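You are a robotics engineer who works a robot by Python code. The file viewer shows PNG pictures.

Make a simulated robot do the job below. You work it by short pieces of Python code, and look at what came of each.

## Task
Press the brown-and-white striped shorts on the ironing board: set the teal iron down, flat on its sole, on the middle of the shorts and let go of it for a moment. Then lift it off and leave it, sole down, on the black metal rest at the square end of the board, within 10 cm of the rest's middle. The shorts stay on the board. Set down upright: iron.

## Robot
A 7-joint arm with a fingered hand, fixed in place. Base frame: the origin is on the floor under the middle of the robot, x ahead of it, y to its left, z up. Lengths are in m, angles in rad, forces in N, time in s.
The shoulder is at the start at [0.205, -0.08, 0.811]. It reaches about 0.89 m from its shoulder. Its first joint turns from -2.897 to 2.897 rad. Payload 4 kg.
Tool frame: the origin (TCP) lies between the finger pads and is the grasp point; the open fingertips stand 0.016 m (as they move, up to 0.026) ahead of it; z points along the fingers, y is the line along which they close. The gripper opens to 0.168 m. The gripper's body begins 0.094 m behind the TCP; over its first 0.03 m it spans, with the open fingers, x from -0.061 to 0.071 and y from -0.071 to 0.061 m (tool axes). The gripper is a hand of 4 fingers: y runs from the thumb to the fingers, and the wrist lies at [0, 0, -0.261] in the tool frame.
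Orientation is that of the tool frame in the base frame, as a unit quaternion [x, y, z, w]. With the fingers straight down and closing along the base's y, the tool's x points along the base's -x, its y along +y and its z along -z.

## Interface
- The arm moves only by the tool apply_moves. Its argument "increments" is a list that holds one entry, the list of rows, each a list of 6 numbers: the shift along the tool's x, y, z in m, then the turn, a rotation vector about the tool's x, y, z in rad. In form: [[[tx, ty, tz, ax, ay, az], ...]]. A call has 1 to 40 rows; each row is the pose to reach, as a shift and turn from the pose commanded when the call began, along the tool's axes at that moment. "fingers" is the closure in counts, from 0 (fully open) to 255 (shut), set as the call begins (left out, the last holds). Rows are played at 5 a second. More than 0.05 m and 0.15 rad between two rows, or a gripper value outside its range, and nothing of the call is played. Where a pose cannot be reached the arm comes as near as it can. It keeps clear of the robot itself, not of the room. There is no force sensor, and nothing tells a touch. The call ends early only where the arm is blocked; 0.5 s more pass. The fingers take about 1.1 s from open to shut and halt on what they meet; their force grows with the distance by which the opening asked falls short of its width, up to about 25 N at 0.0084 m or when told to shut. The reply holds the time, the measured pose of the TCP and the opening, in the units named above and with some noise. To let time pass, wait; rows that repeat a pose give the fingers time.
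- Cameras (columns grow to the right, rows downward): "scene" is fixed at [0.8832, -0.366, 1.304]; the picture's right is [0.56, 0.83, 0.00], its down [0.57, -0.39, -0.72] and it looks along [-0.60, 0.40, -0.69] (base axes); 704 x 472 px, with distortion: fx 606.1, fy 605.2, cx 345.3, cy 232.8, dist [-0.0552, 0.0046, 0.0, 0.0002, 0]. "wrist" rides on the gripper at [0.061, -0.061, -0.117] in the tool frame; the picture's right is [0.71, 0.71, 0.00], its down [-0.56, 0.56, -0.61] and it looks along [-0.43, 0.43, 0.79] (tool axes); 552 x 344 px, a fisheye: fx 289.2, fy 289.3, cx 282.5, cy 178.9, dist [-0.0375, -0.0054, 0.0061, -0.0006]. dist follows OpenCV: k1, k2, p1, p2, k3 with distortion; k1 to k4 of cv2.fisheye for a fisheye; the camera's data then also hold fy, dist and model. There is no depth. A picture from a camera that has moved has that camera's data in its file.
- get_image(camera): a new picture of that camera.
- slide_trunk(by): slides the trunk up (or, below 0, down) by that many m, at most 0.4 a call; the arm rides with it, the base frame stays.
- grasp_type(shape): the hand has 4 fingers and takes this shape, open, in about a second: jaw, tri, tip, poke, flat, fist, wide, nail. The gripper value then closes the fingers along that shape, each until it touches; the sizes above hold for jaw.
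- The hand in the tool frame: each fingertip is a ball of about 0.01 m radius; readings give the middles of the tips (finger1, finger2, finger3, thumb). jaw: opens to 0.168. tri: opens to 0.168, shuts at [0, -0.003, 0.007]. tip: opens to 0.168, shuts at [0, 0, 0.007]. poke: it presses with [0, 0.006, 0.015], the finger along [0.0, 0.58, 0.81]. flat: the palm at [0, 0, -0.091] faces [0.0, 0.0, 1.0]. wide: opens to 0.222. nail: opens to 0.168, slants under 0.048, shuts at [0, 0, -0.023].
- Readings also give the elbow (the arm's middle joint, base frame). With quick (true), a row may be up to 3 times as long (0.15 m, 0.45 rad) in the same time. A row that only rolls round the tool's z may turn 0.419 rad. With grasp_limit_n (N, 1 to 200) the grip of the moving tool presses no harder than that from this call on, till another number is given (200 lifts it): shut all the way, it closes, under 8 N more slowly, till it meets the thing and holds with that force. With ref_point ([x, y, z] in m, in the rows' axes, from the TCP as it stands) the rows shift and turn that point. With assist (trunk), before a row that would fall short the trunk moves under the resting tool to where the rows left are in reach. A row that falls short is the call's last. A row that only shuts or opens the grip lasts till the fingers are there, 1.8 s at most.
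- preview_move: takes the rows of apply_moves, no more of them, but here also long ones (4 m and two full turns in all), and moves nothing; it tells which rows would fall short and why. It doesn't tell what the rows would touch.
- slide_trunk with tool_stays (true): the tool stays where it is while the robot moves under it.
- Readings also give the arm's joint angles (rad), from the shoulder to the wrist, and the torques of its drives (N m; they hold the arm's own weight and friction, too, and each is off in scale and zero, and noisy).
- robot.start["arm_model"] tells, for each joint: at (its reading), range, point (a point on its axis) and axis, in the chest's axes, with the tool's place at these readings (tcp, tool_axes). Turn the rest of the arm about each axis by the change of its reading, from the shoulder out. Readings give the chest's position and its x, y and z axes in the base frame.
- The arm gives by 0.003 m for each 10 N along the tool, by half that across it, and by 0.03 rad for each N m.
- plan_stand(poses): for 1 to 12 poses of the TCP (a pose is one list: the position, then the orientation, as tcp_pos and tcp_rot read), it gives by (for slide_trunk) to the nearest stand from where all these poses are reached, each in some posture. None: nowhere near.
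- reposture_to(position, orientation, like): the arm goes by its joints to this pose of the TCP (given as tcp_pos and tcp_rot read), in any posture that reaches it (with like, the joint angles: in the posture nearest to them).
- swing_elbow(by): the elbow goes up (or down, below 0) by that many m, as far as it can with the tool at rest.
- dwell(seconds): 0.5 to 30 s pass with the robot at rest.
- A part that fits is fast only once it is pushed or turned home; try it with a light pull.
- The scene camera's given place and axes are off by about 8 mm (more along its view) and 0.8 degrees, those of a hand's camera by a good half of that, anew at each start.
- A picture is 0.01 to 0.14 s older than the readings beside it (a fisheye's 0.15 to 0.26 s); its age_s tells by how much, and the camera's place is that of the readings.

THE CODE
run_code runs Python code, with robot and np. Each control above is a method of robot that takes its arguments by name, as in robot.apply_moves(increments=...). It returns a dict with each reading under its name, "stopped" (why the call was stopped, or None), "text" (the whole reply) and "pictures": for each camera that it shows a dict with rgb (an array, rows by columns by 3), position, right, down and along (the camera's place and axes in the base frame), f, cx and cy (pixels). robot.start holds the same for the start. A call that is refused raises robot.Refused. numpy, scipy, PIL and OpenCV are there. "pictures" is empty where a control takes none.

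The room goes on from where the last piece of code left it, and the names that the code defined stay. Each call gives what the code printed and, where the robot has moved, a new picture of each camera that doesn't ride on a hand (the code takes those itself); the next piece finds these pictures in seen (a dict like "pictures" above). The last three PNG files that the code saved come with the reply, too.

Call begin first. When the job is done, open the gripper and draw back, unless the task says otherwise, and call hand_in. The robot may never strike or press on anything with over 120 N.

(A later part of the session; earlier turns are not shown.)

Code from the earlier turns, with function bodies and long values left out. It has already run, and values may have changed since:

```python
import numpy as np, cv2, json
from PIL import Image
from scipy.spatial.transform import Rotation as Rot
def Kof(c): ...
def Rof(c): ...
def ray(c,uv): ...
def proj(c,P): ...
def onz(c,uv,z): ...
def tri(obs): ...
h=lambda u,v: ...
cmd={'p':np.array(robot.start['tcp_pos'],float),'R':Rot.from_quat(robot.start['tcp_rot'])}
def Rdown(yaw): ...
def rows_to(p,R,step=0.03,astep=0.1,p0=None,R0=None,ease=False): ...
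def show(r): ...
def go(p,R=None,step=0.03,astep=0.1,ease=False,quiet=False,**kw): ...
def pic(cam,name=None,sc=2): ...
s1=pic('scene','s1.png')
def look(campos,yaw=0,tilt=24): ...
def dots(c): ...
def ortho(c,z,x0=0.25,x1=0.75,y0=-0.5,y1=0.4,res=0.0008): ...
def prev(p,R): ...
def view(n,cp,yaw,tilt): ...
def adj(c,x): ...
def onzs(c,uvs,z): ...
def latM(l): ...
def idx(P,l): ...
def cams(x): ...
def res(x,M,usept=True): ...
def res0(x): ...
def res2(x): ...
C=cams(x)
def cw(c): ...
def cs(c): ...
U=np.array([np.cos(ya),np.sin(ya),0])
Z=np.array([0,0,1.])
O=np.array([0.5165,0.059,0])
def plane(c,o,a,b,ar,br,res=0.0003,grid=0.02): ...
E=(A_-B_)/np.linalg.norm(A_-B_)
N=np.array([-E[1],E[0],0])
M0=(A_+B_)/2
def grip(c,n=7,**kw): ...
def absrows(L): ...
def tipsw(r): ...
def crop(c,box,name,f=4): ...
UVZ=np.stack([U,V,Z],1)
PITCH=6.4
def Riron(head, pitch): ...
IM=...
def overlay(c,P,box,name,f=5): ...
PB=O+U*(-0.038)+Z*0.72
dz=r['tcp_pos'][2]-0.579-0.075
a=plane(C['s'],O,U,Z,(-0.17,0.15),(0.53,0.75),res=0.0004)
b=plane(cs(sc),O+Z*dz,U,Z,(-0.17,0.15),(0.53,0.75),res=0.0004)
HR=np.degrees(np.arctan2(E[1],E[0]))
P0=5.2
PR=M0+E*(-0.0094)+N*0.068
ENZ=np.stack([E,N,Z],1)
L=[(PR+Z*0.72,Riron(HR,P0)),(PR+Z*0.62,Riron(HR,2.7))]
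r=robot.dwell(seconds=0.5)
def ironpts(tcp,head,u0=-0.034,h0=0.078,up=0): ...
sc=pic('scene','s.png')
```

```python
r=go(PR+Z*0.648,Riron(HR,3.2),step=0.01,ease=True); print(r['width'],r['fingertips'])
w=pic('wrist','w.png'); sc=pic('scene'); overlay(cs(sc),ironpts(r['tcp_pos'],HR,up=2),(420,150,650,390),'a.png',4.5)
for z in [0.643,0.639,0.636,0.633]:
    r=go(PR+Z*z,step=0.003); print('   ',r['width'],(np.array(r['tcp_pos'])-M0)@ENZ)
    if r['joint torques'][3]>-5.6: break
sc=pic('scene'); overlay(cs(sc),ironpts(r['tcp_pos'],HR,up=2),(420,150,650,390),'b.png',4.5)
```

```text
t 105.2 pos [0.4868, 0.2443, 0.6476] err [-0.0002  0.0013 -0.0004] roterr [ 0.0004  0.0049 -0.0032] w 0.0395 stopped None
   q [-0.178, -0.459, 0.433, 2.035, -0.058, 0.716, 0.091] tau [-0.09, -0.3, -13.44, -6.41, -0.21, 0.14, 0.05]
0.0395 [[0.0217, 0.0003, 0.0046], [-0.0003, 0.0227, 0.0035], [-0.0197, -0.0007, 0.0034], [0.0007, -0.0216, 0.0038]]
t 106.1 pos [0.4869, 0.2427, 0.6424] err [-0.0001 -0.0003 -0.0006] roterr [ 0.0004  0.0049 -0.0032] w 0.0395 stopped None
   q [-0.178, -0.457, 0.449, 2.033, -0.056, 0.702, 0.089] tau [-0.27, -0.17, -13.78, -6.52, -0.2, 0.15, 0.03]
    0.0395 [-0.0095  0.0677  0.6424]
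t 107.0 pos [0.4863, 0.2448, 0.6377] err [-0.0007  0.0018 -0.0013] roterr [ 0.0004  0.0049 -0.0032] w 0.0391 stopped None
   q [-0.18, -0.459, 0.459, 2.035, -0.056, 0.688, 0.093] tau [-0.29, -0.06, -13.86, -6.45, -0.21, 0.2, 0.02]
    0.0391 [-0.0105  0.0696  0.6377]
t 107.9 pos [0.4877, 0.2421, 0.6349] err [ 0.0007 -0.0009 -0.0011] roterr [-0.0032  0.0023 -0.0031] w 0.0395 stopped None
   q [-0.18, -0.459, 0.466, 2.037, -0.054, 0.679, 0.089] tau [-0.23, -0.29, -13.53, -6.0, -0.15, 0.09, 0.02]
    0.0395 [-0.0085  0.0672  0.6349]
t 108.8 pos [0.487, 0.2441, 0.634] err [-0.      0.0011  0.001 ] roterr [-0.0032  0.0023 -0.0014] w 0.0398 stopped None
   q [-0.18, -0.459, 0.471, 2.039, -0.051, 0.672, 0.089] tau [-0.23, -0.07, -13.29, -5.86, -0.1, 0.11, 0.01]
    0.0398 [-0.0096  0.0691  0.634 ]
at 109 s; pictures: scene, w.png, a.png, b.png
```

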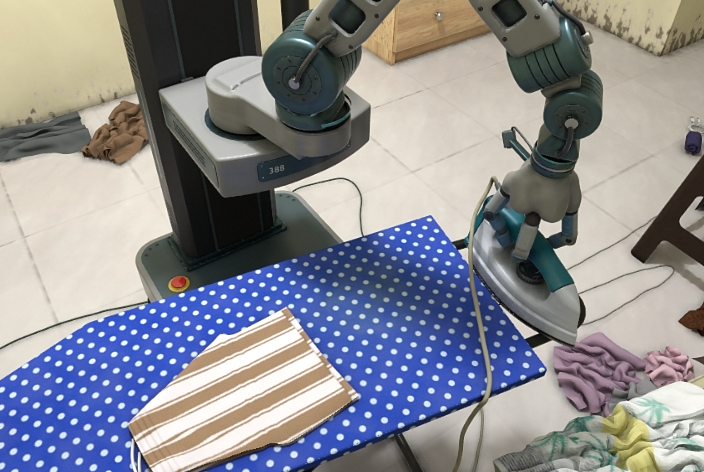

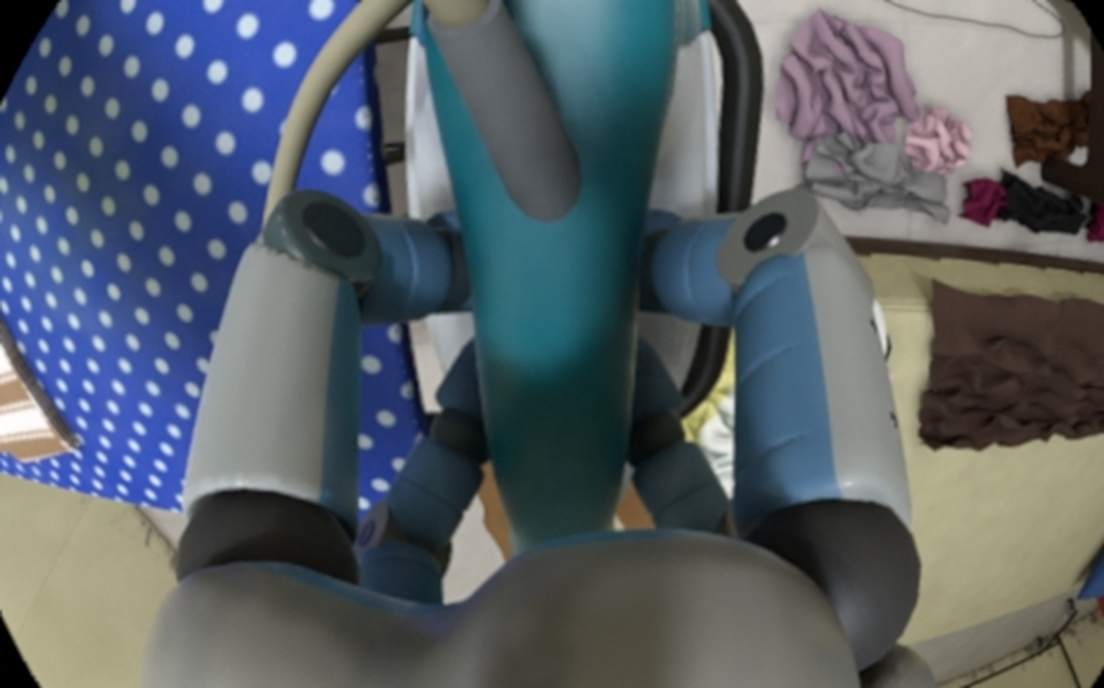

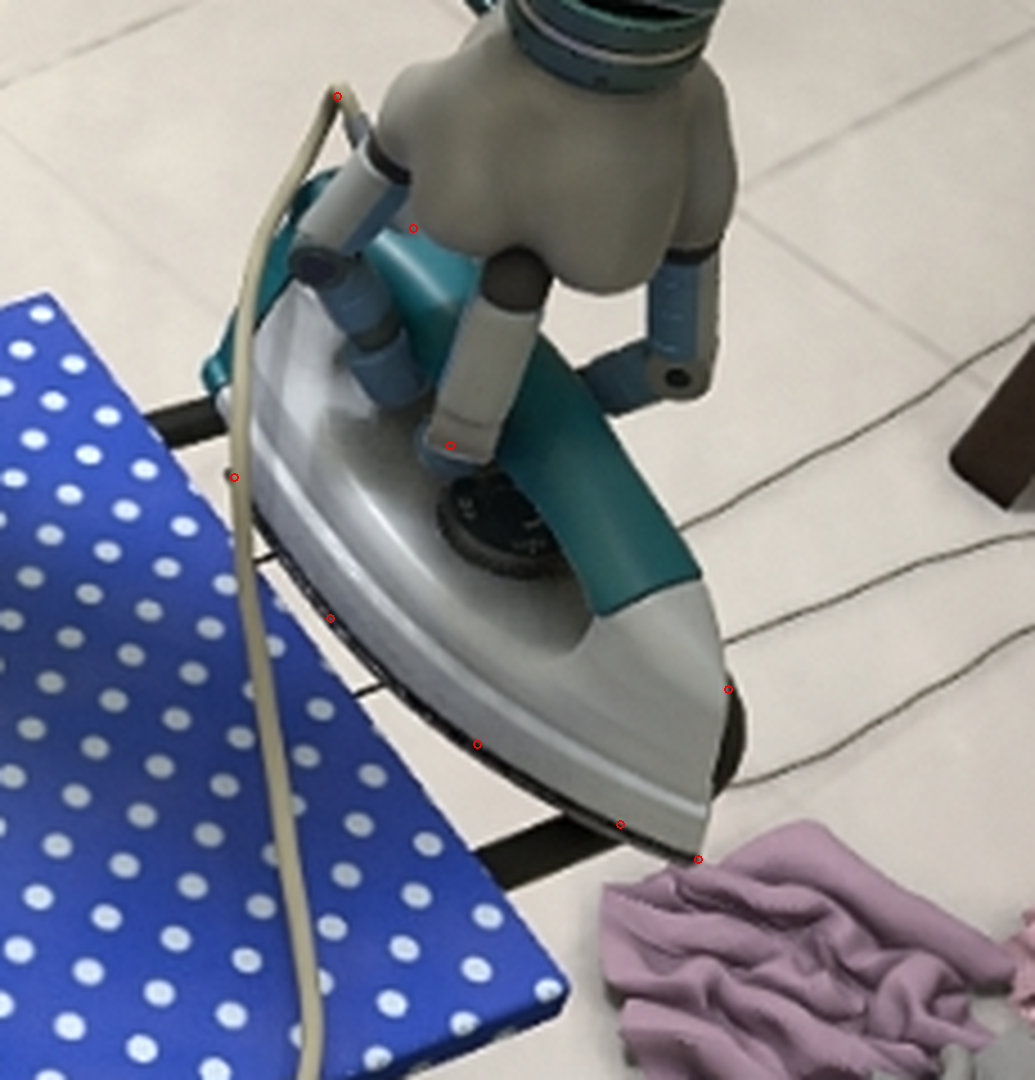

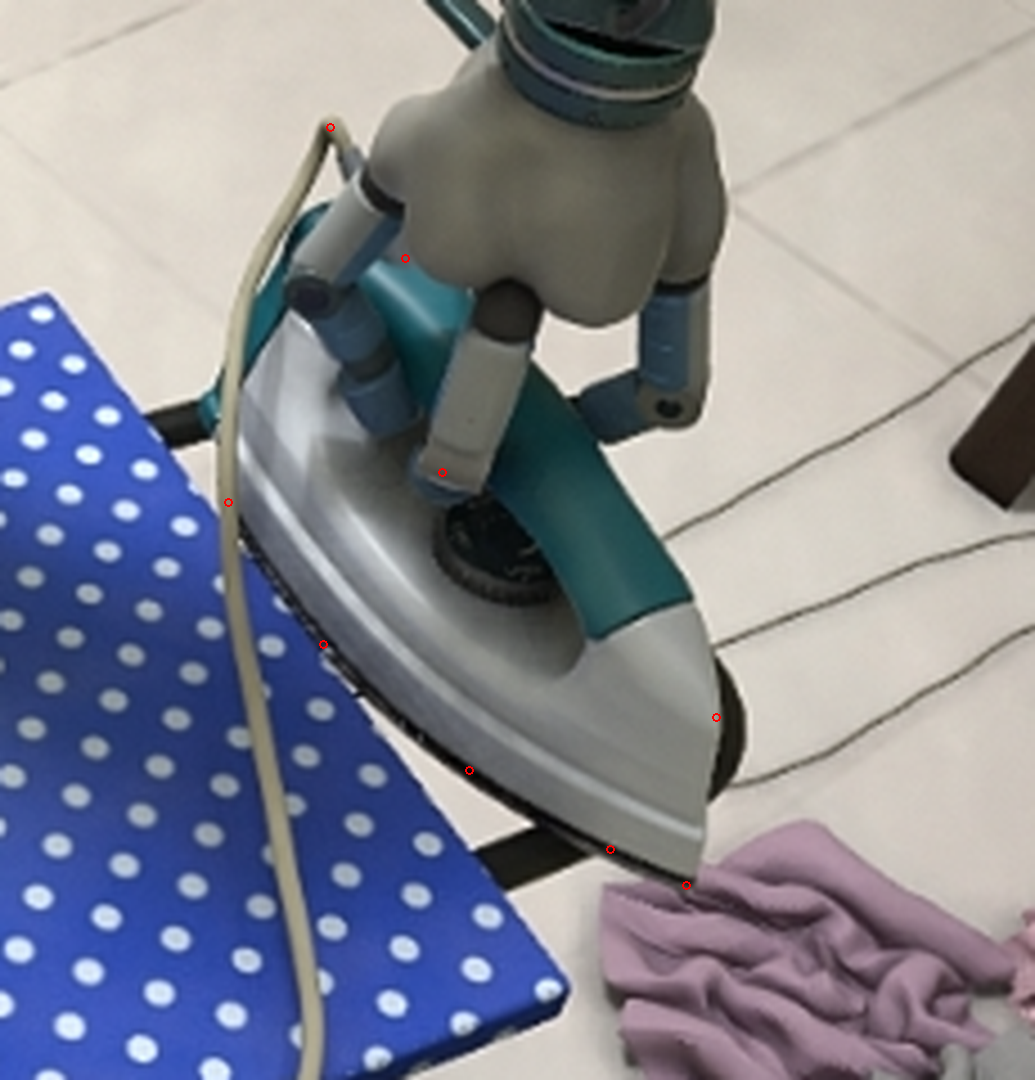

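```python
for z in [0.631,0.629,0.627]:
    r=go(PR+Z*z,step=0.003); print('   ',r['width'],(np.array(r['tcp_pos'])-M0)@ENZ,r['fingertips'])
    if r['joint torques'][3]>-4.7: break
w=pic('wrist','w.png'); sc=pic('scene'); overlay(cs(sc),ironpts(r['tcp_pos'],HR,up=2),(420,150,650,390),'b.png',4.5)
```

```text
t 109.5 pos [0.4857, 0.2436, 0.6312] err [-0.0013  0.0006  0.0002] roterr [-0.0025 -0.0003 -0.0059] w 0.0391 stopped None
   q [-0.182, -0.461, 0.475, 2.042, -0.049, 0.663, 0.091] tau [0.2, -0.11, -13.11, -5.8, -0.17, -0.02, -0.01]
    0.0391 [-0.0108  0.0683  0.6312] [[0.0234, 0.0, 0.004], [-0.0002, 0.0226, 0.0036], [-0.0208, -0.0004, 0.0033], [0.0001, -0.0231, 0.0038]]
t 110.2 pos [0.4876, 0.2439, 0.6306] err [0.0006 0.0009 0.0016] roterr [-0.0025 -0.0003 -0.0059] w 0.0396 stopped None
   q [-0.182, -0.459, 0.48, 2.039, -0.051, 0.66, 0.089] tau [0.17, 0.31, -12.16, -5.98, 0.0, 0.15, 0.01]
    0.0396 [-0.009   0.069   0.6306] [[0.0224, 0.0003, 0.0048], [-0.0002, 0.0226, 0.0036], [-0.0208, -0.0004, 0.0033], [0.0001, -0.0231, 0.0038]]
t 110.9 pos [0.4878, 0.2446, 0.6276] err [0.0008 0.0016 0.0006] roterr [-0.0015  0.0014 -0.0032] w 0.0392 stopped None
   q [-0.182, -0.457, 0.487, 2.035, -0.051, 0.658, 0.087] tau [0.89, 0.7, -11.54, -5.43, 0.21, 0.12, 0.01]
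    0.0392 [-0.0089  0.0697  0.6276] [[0.0206, 0.0005, 0.0028], [-0.0004, 0.0198, 0.0022], [-0.0193, -0.0002, 0.0016], [0.0002, -0.0218, 0.0034]]
at 111 s; pictures: scene, w.png, b.png
```

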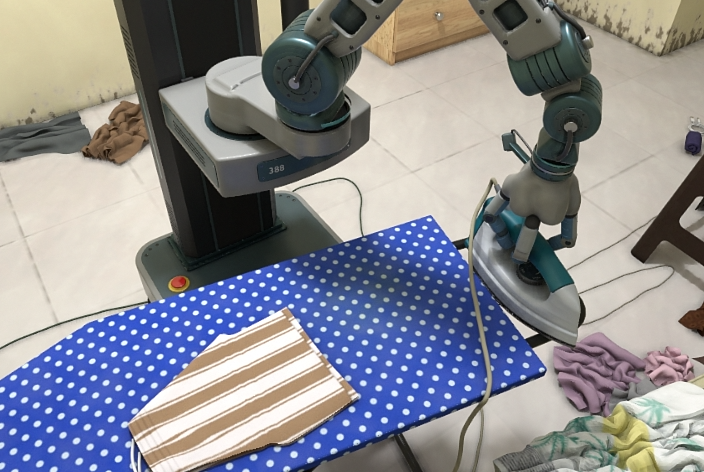

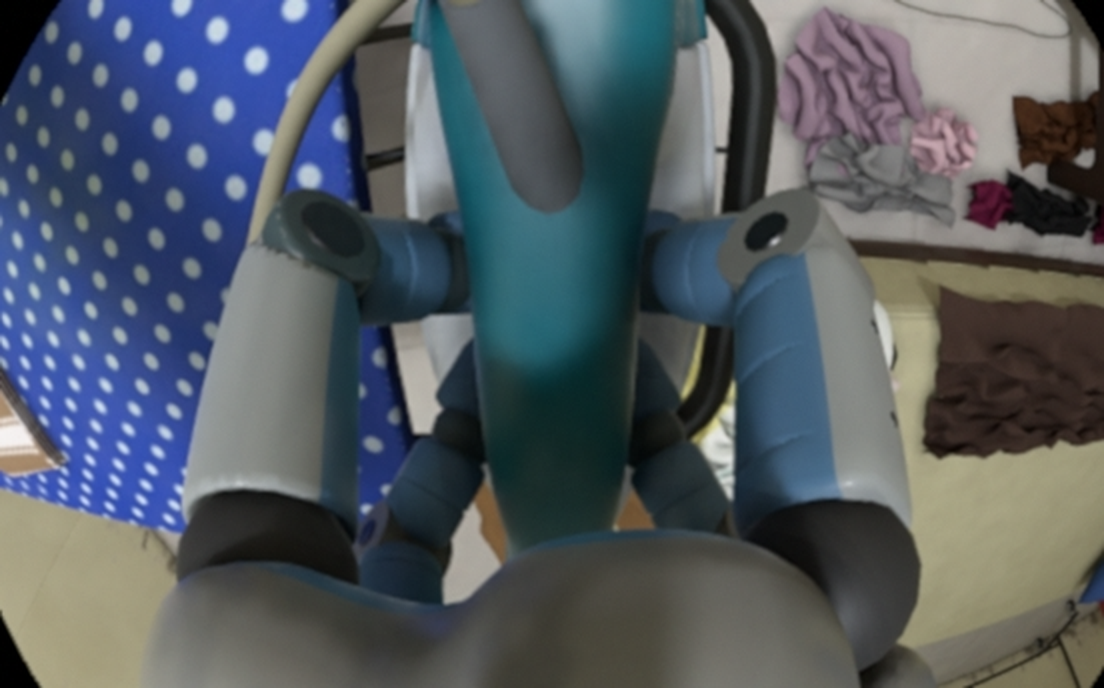

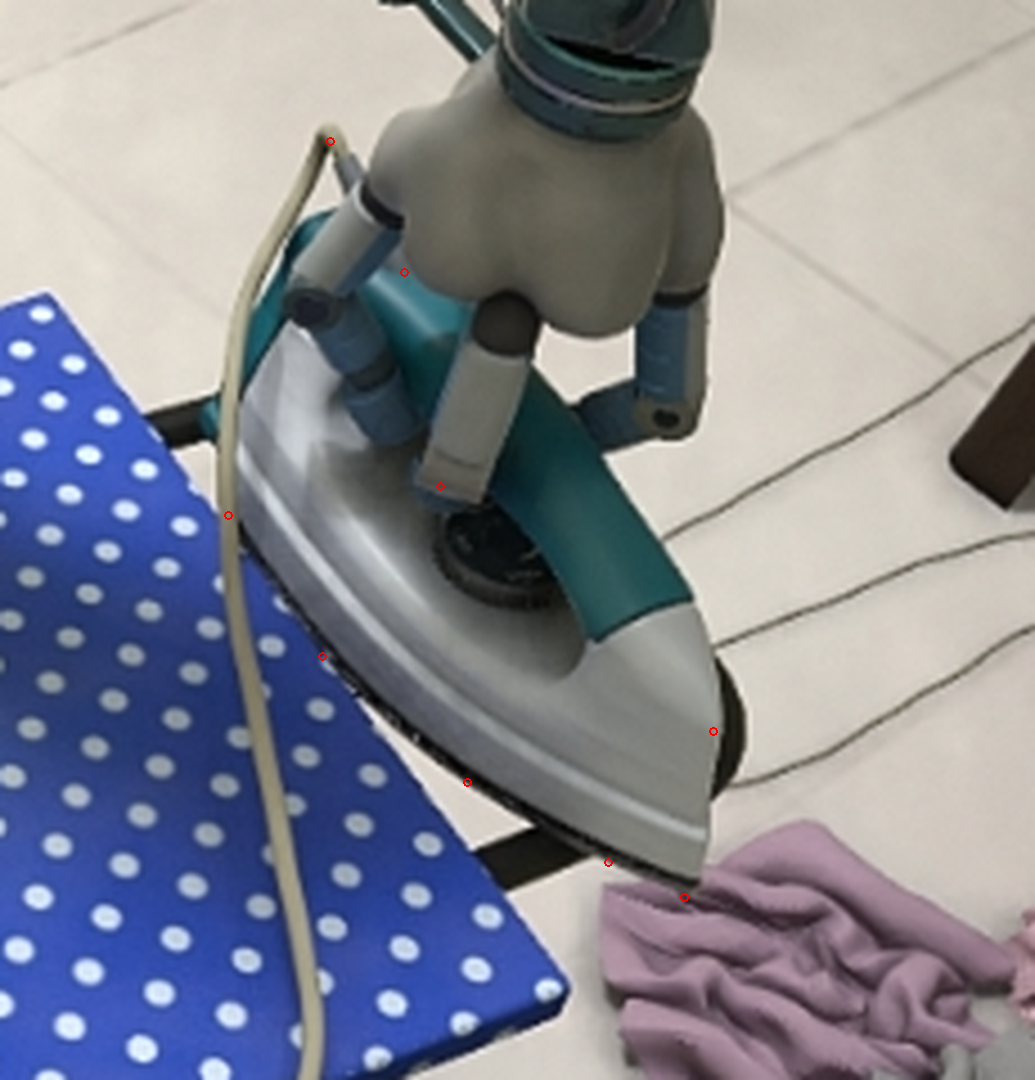

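```python
sA=sc
r=grip(180,4); show(r)
r=robot.dwell(seconds=1.0)
w=pic('wrist','w.png'); sc=pic('scene'); overlay(cs(sc),ironpts(r['tcp_pos'],HR,up=2),(420,150,650,390),'b.png',4.5)
```

```text
180 t 112.6 w 0.0489 [[0.0335, 0.0001, 0.0077], [0.0, 0.0329, 0.0059], [-0.0326, 0.0005, 0.0064], [0.0001, -0.0326, 0.0072]] None
t 112.6 pos [0.4885, 0.2445, 0.6273] err [0.0015 0.0015 0.0003] roterr [-0.0032  0.0023 -0.0031] w 0.0489 stopped None
   q [-0.18, -0.457, 0.494, 2.033, -0.054, 0.654, 0.087] tau [-0.13, -0.09, -11.36, -4.51, -0.07, 0.07, 0.02]
at 114 s; pictures: scene, w.png, b.png
```

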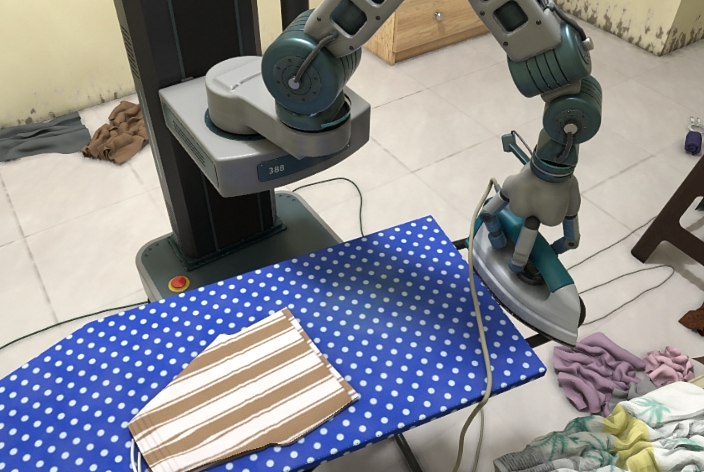

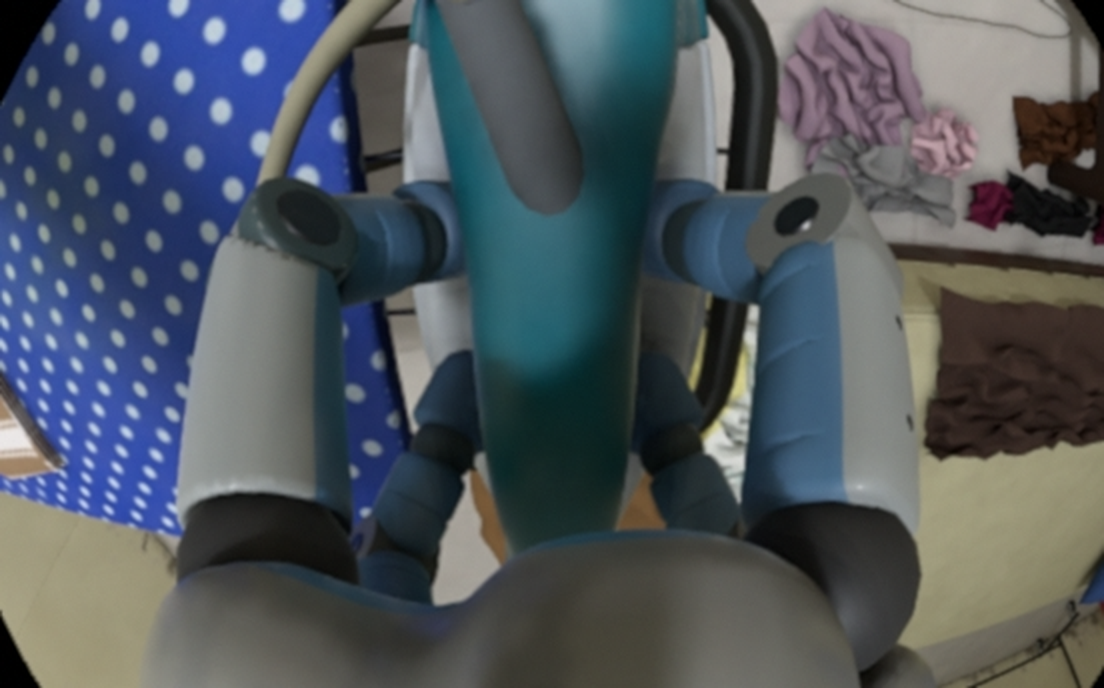

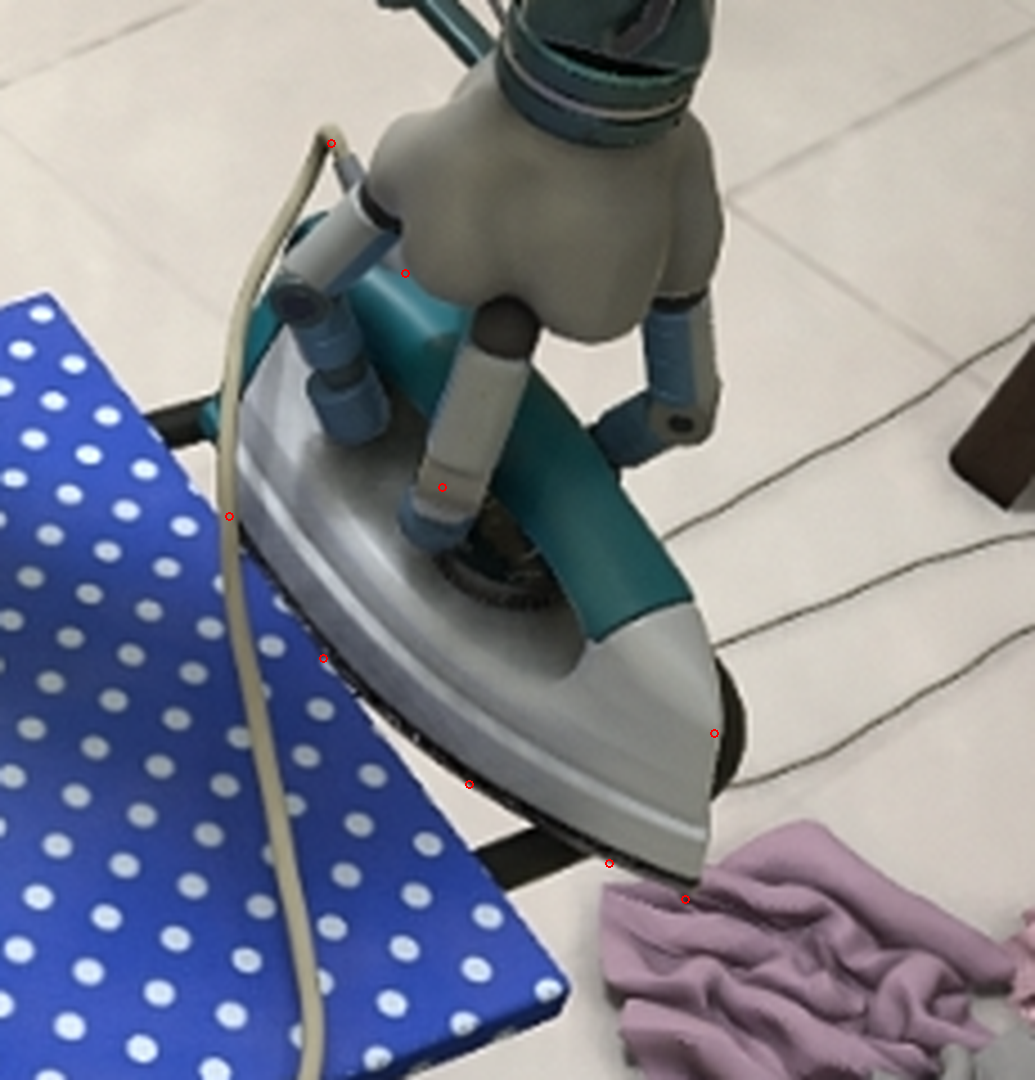

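```python
r=grip(150,2); r=grip(112,3); show(r)
r=robot.dwell(seconds=1.0)
w=pic('wrist','w.png'); sc=pic('scene'); _=crop(sc,(420,150,650,390),'b.png',4.5)
```

```text
150 t 114.4 w 0.0696 [[0.0446, -0.0004, 0.0059], [0.0007, 0.0447, 0.0056], [-0.0441, -0.0001, 0.0057], [0.0004, -0.0436, 0.0066]] None
112 t 115.6 w 0.0942 [[0.0585, -0.0002, 0.0074], [-0.0005, 0.0569, 0.0057], [-0.0557, 0.0004, 0.0062], [-0.0002, -0.0565, 0.0065]] None
t 115.6 pos [0.4872, 0.2431, 0.6269] err [ 0.0002  0.0001 -0.0001] roterr [ 0.0004  0.0049 -0.0032] w 0.0942 stopped None
   q [-0.18, -0.457, 0.492, 2.035, -0.054, 0.654, 0.086] tau [-0.12, 0.0, -11.05, -4.66, -0.06, 0.17, 0.02]
at 117 s; pictures: scene, w.png, b.png
```

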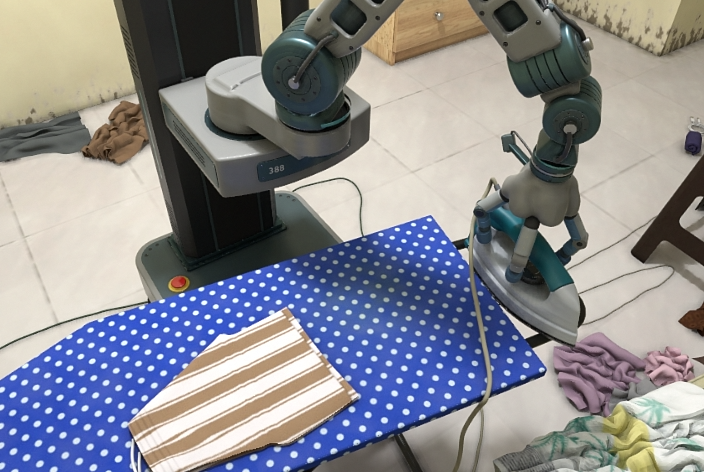

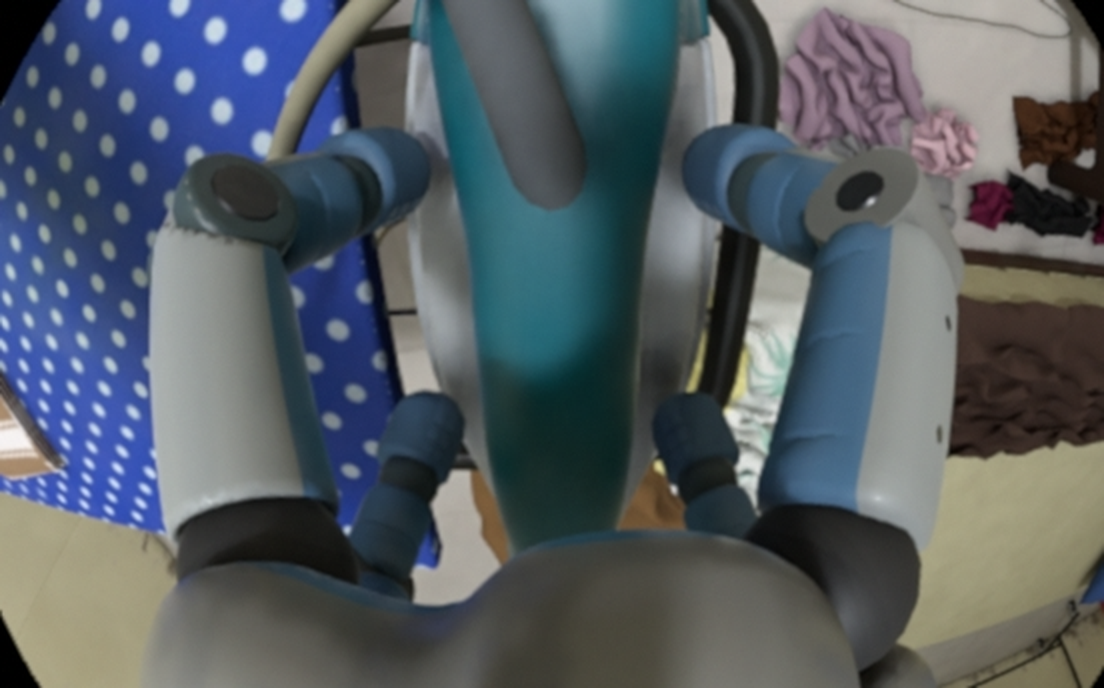

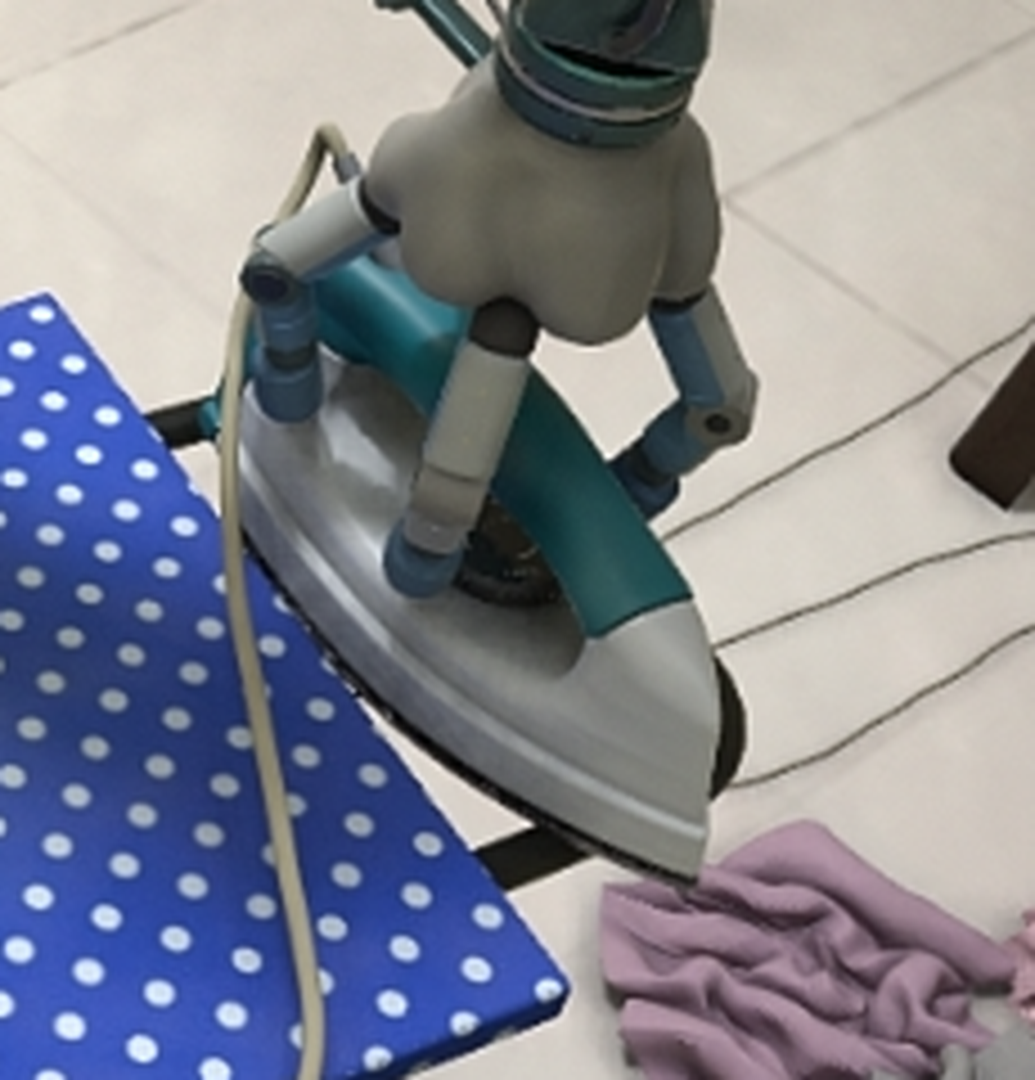

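```python
r=go(PR+E*0.004+Z*0.70,step=0.01,ease=True)
r=go(PR+E*0.004+Z*0.82,Riron(HR,0),step=0.025,ease=True)
r=grip(0,5)
p,R=look(M0+N*0.05+E*(-0.03)+Z*0.98,HR-45,24); r=go(p,R)
robot.dwell(seconds=3.0)
wf=pic('wrist','w.png'); sf=pic('scene','s.png')
Image.fromarray(plane(cw(wf),M0+Z*0.56,E,N,(-0.18,0.2),(-0.04,0.19),res=0.0004)).save('a.png')
```

```text
t 119.5 pos [0.491, 0.2415, 0.7013] err [ 0.0001 -0.0007  0.0013] roterr [ 0.0004  0.0049 -0.0032] w 0.0936 stopped None
   q [-0.18, -0.447, 0.311, 1.988, -0.066, 0.881, 0.094] tau [-0.23, -0.3, -10.44, -5.5, -0.17, 0.22, 0.0]
t 121.4 pos [0.492, 0.2409, 0.8198] err [ 0.0011 -0.0013 -0.0002] roterr [ 0.0045 -0.0001 -0.0005] w 0.0936 stopped None
   q [-0.206, -0.45, 0.086, 1.836, -0.005, 1.218, 0.075] tau [0.12, 0.16, -8.42, -6.99, 0.05, 0.11, -0.03]
0 t 123.2 w 0.167 [[0.0926, -0.0003, 0.0074], [0.0002, 0.0943, 0.0064], [-0.0931, 0.0002, 0.007], [-0.0001, -0.0941, 0.0066]] None
t 127.3 pos [0.4932, 0.2214, 0.8323] err [-0.0007 -0.0019 -0.0057] roterr [ 0.0119 -0.0557 -0.01  ] w 0.167 stopped None
   q [-0.225, -0.002, 0.565, 1.349, -1.482, 1.396, 1.094] tau [1.96, -4.3, -13.2, -5.81, -0.45, -0.21, 0.12]
at 130 s; pictures: scene, w.png, s.png, a.png
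```

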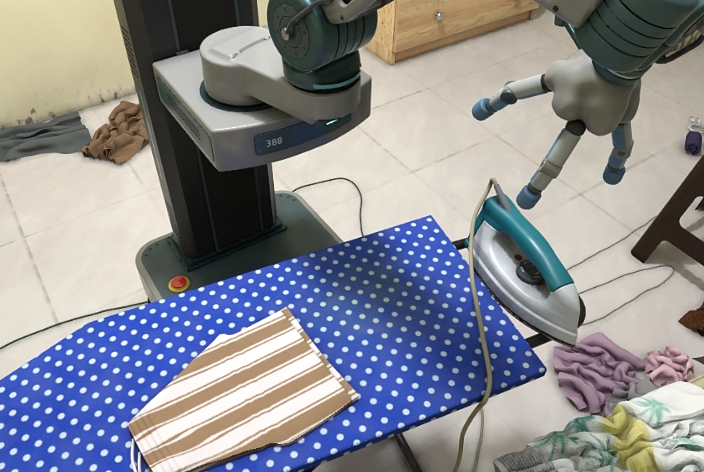

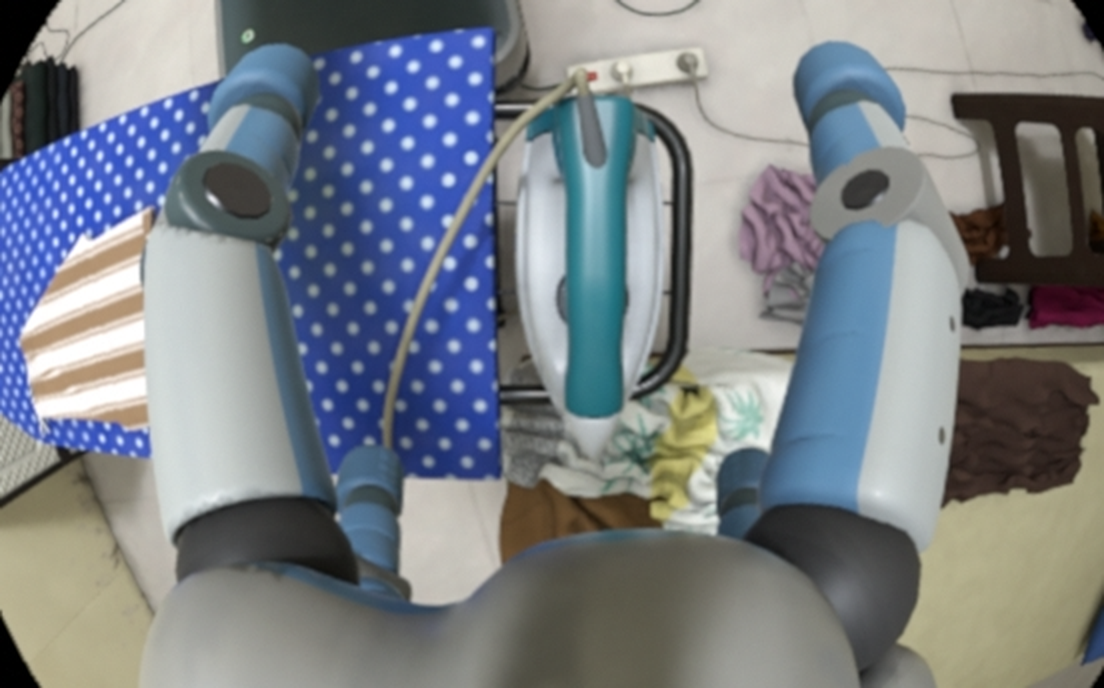

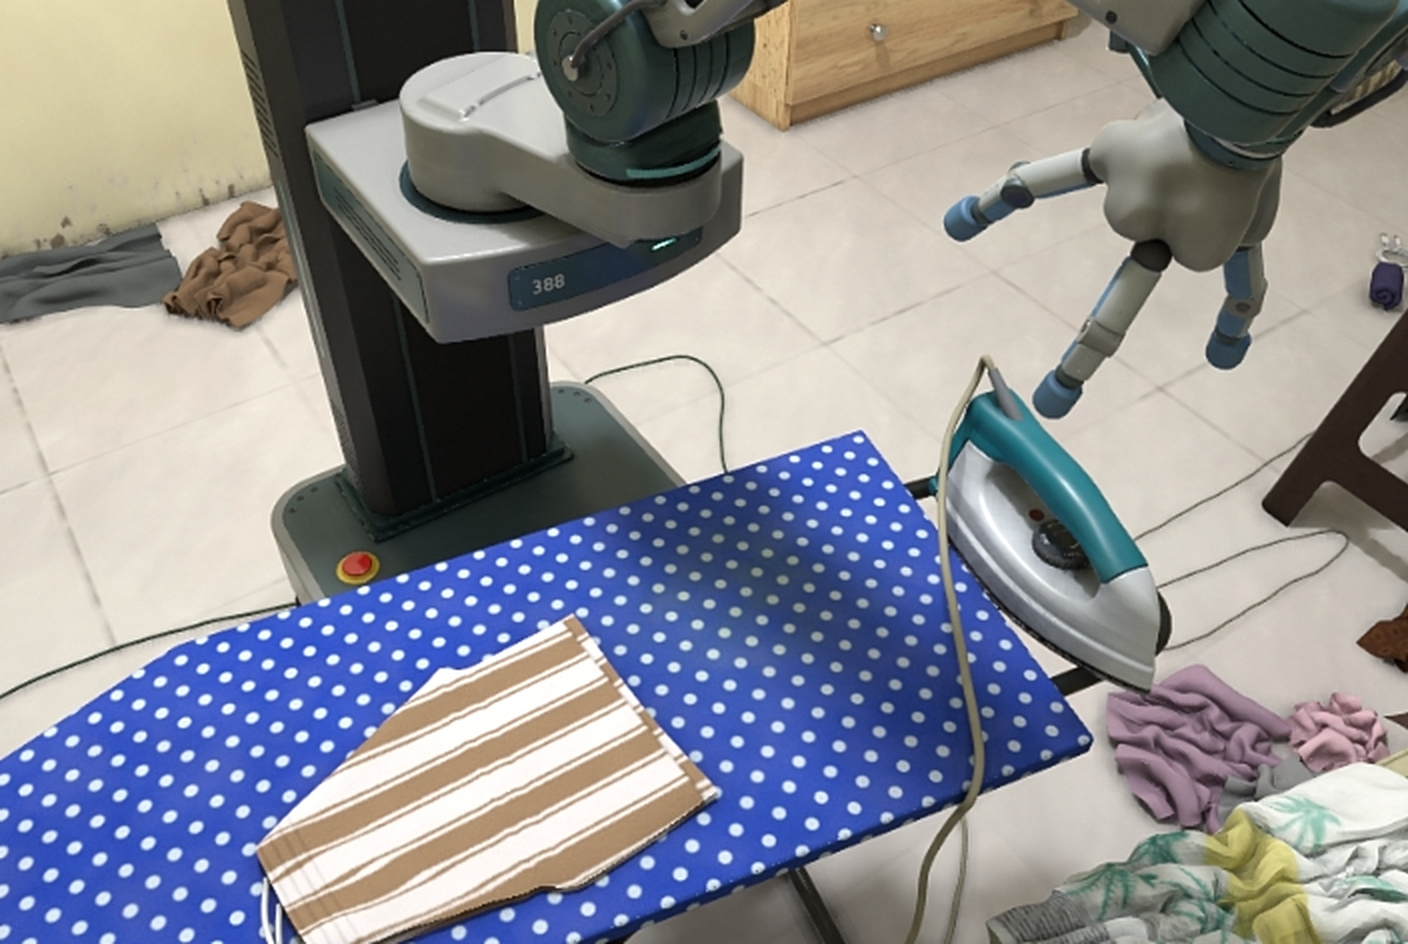

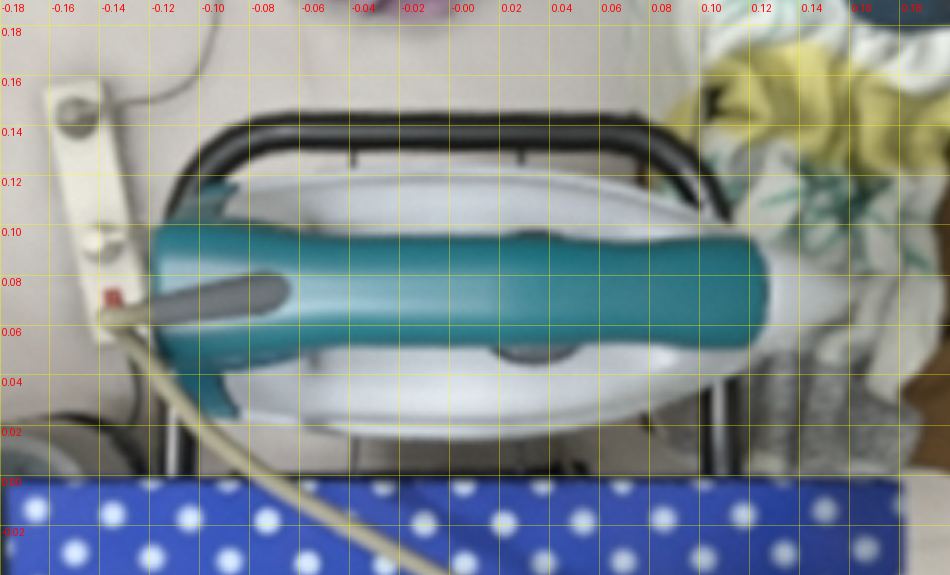

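```python
r=robot.dwell(seconds=0.5); show(r)
r=go(cmd['p']+Z*0.05,Riron(HR,0))
r=robot.reposture_to(position=[0.48,0.05,0.95],orientation=list(map(float,Rdown(-20).as_quat())),like=[0.3,-0.6,-0.1,1.7,0.0,1.5,-0.9])
cmd['p']=np.array([0.48,0.05,0.95]);cmd['R']=Rdown(-20); show(r)
r=robot.dwell(seconds=5); show(r)
se=pic('scene','s.png')
def shift(a,b,box):
    g=lambda c:cv2.cvtColor(c['rgb'],cv2.COLOR_RGB2GRAY)[box[1]:box[3],box[0]:box[2]].astype(np.float32)
    return cv2.phaseCorrelate(g(a),g(b))
print('iron',shift(sf,se,(480,225,585,345)),'shorts',shift(s1,se,(125,305,365,470)))
for n,a,b in [('nose',(1157,592),(596,458)),('cordtop',(985,358),(582,74))]:
    P,e=tri([(cs(sf),h(*a)),(cw(wf),h(*b))]); print(n,(P-M0)@ENZ,e)
```

```text
t 130.8 pos [0.4936, 0.2218, 0.8382] err [-0.0003 -0.0015  0.0002] roterr [-0.0028  0.0037 -0.0011] w 0.167 stopped None
   q [-0.351, 0.173, 0.637, 1.346, -1.457, 1.419, 1.021] tau [-0.25, -0.48, -13.24, -5.41, -0.5, -0.08, 0.05]
t 132.2 pos [0.4946, 0.2231, 0.8879] err [ 0.0007 -0.0002 -0.0001] roterr [ 0.0037  0.0026 -0.0005] w 0.167 stopped None
   q [-0.506, 0.052, 0.012, 1.864, -0.009, 1.267, -0.124] tau [-0.55, -0.32, -8.19, -6.73, -0.19, -0.01, 0.03]
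t 134.2 pos [0.4804, 0.0501, 0.9503] err [0.0004 0.0001 0.0003] roterr [ 0.0009 -0.0063  0.0013] w 0.167 stopped None
   q [0.305, -0.674, -0.176, 1.85, 0.009, 1.461, -0.862] tau [-0.32, 0.36, -5.68, -7.27, 0.06, 0.14, -0.01]
t 139.2 pos [0.4805, 0.0499, 0.9503] err [ 0.0005 -0.0001  0.0003] roterr [ 0.0029 -0.0066 -0.0029] w 0.167 stopped None
   q [0.304, -0.672, -0.175, 1.85, 0.009, 1.461, -0.86] tau [-0.14, -0.19, -5.7, -6.91, -0.02, 0.01, 0.01]
iron ((-0.06730622649696727, -0.03320230878411934), 0.9629266893422163) shorts ((-0.04031619099642114, 0.09123736742338906), 0.9209814655339277)
nose [0.1221 0.0704 0.6479] [0.0007, 0.0007]
cordtop [-0.1029  0.0606  0.6915] [0.0001, 0.0001]
at 139 s; pictures: scene, s.png
```

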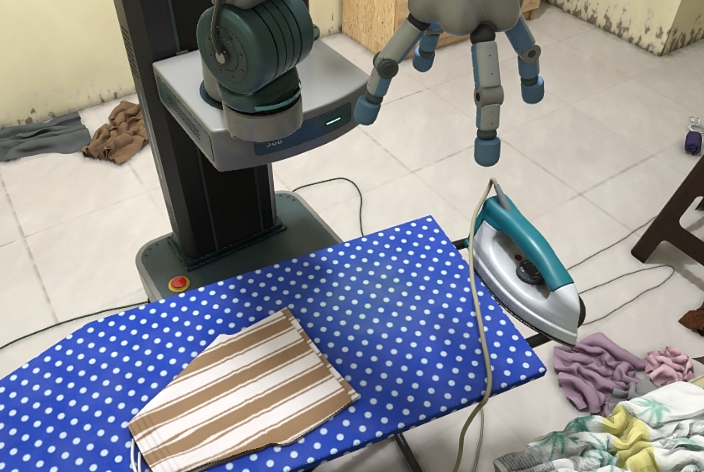

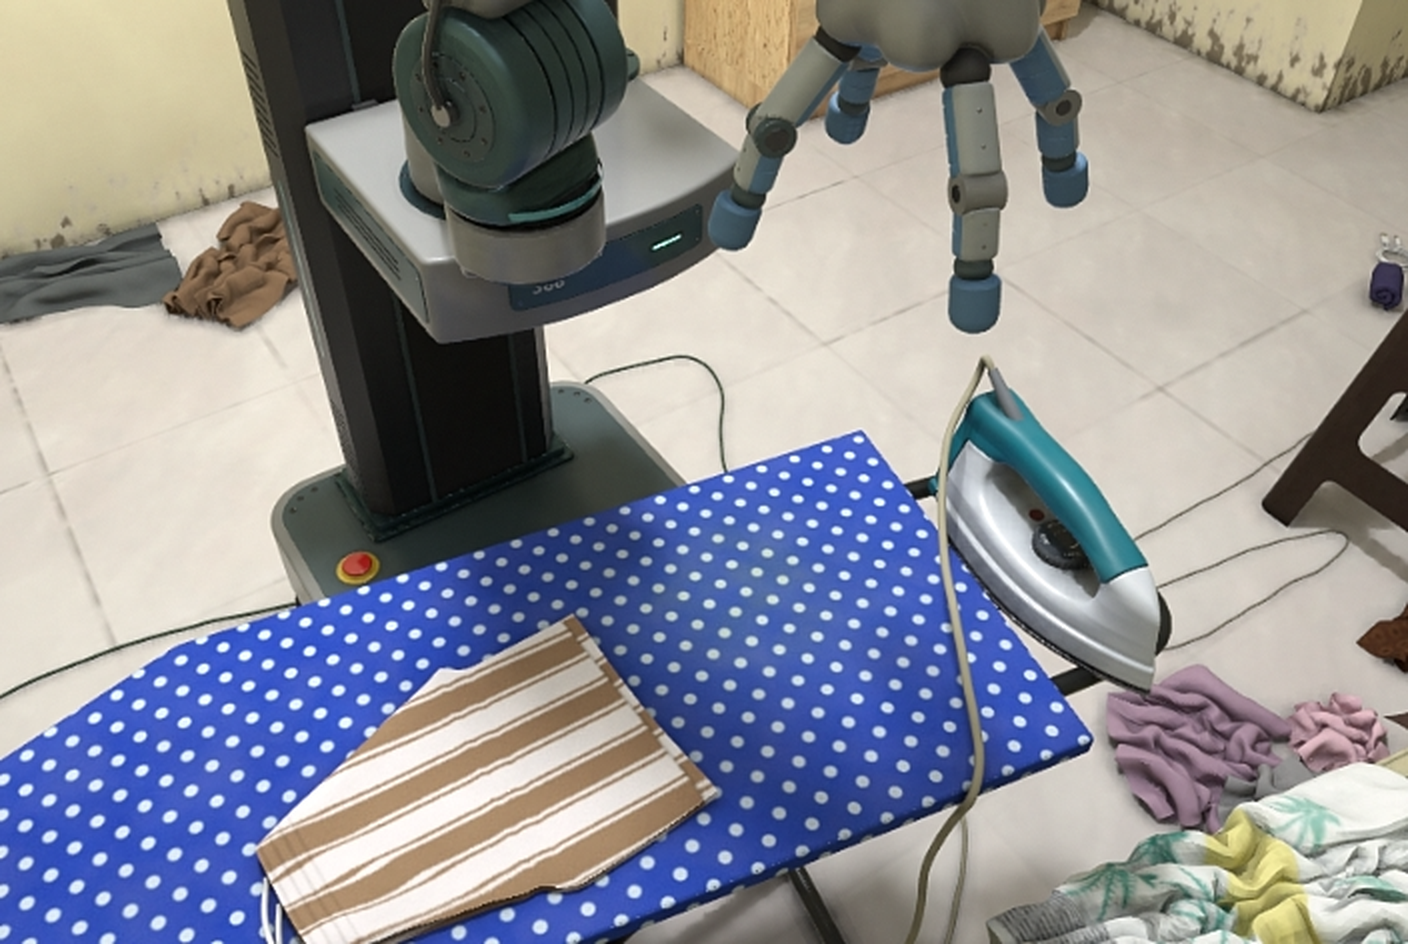

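Request:
hand_in()

```text
Handed in.
```

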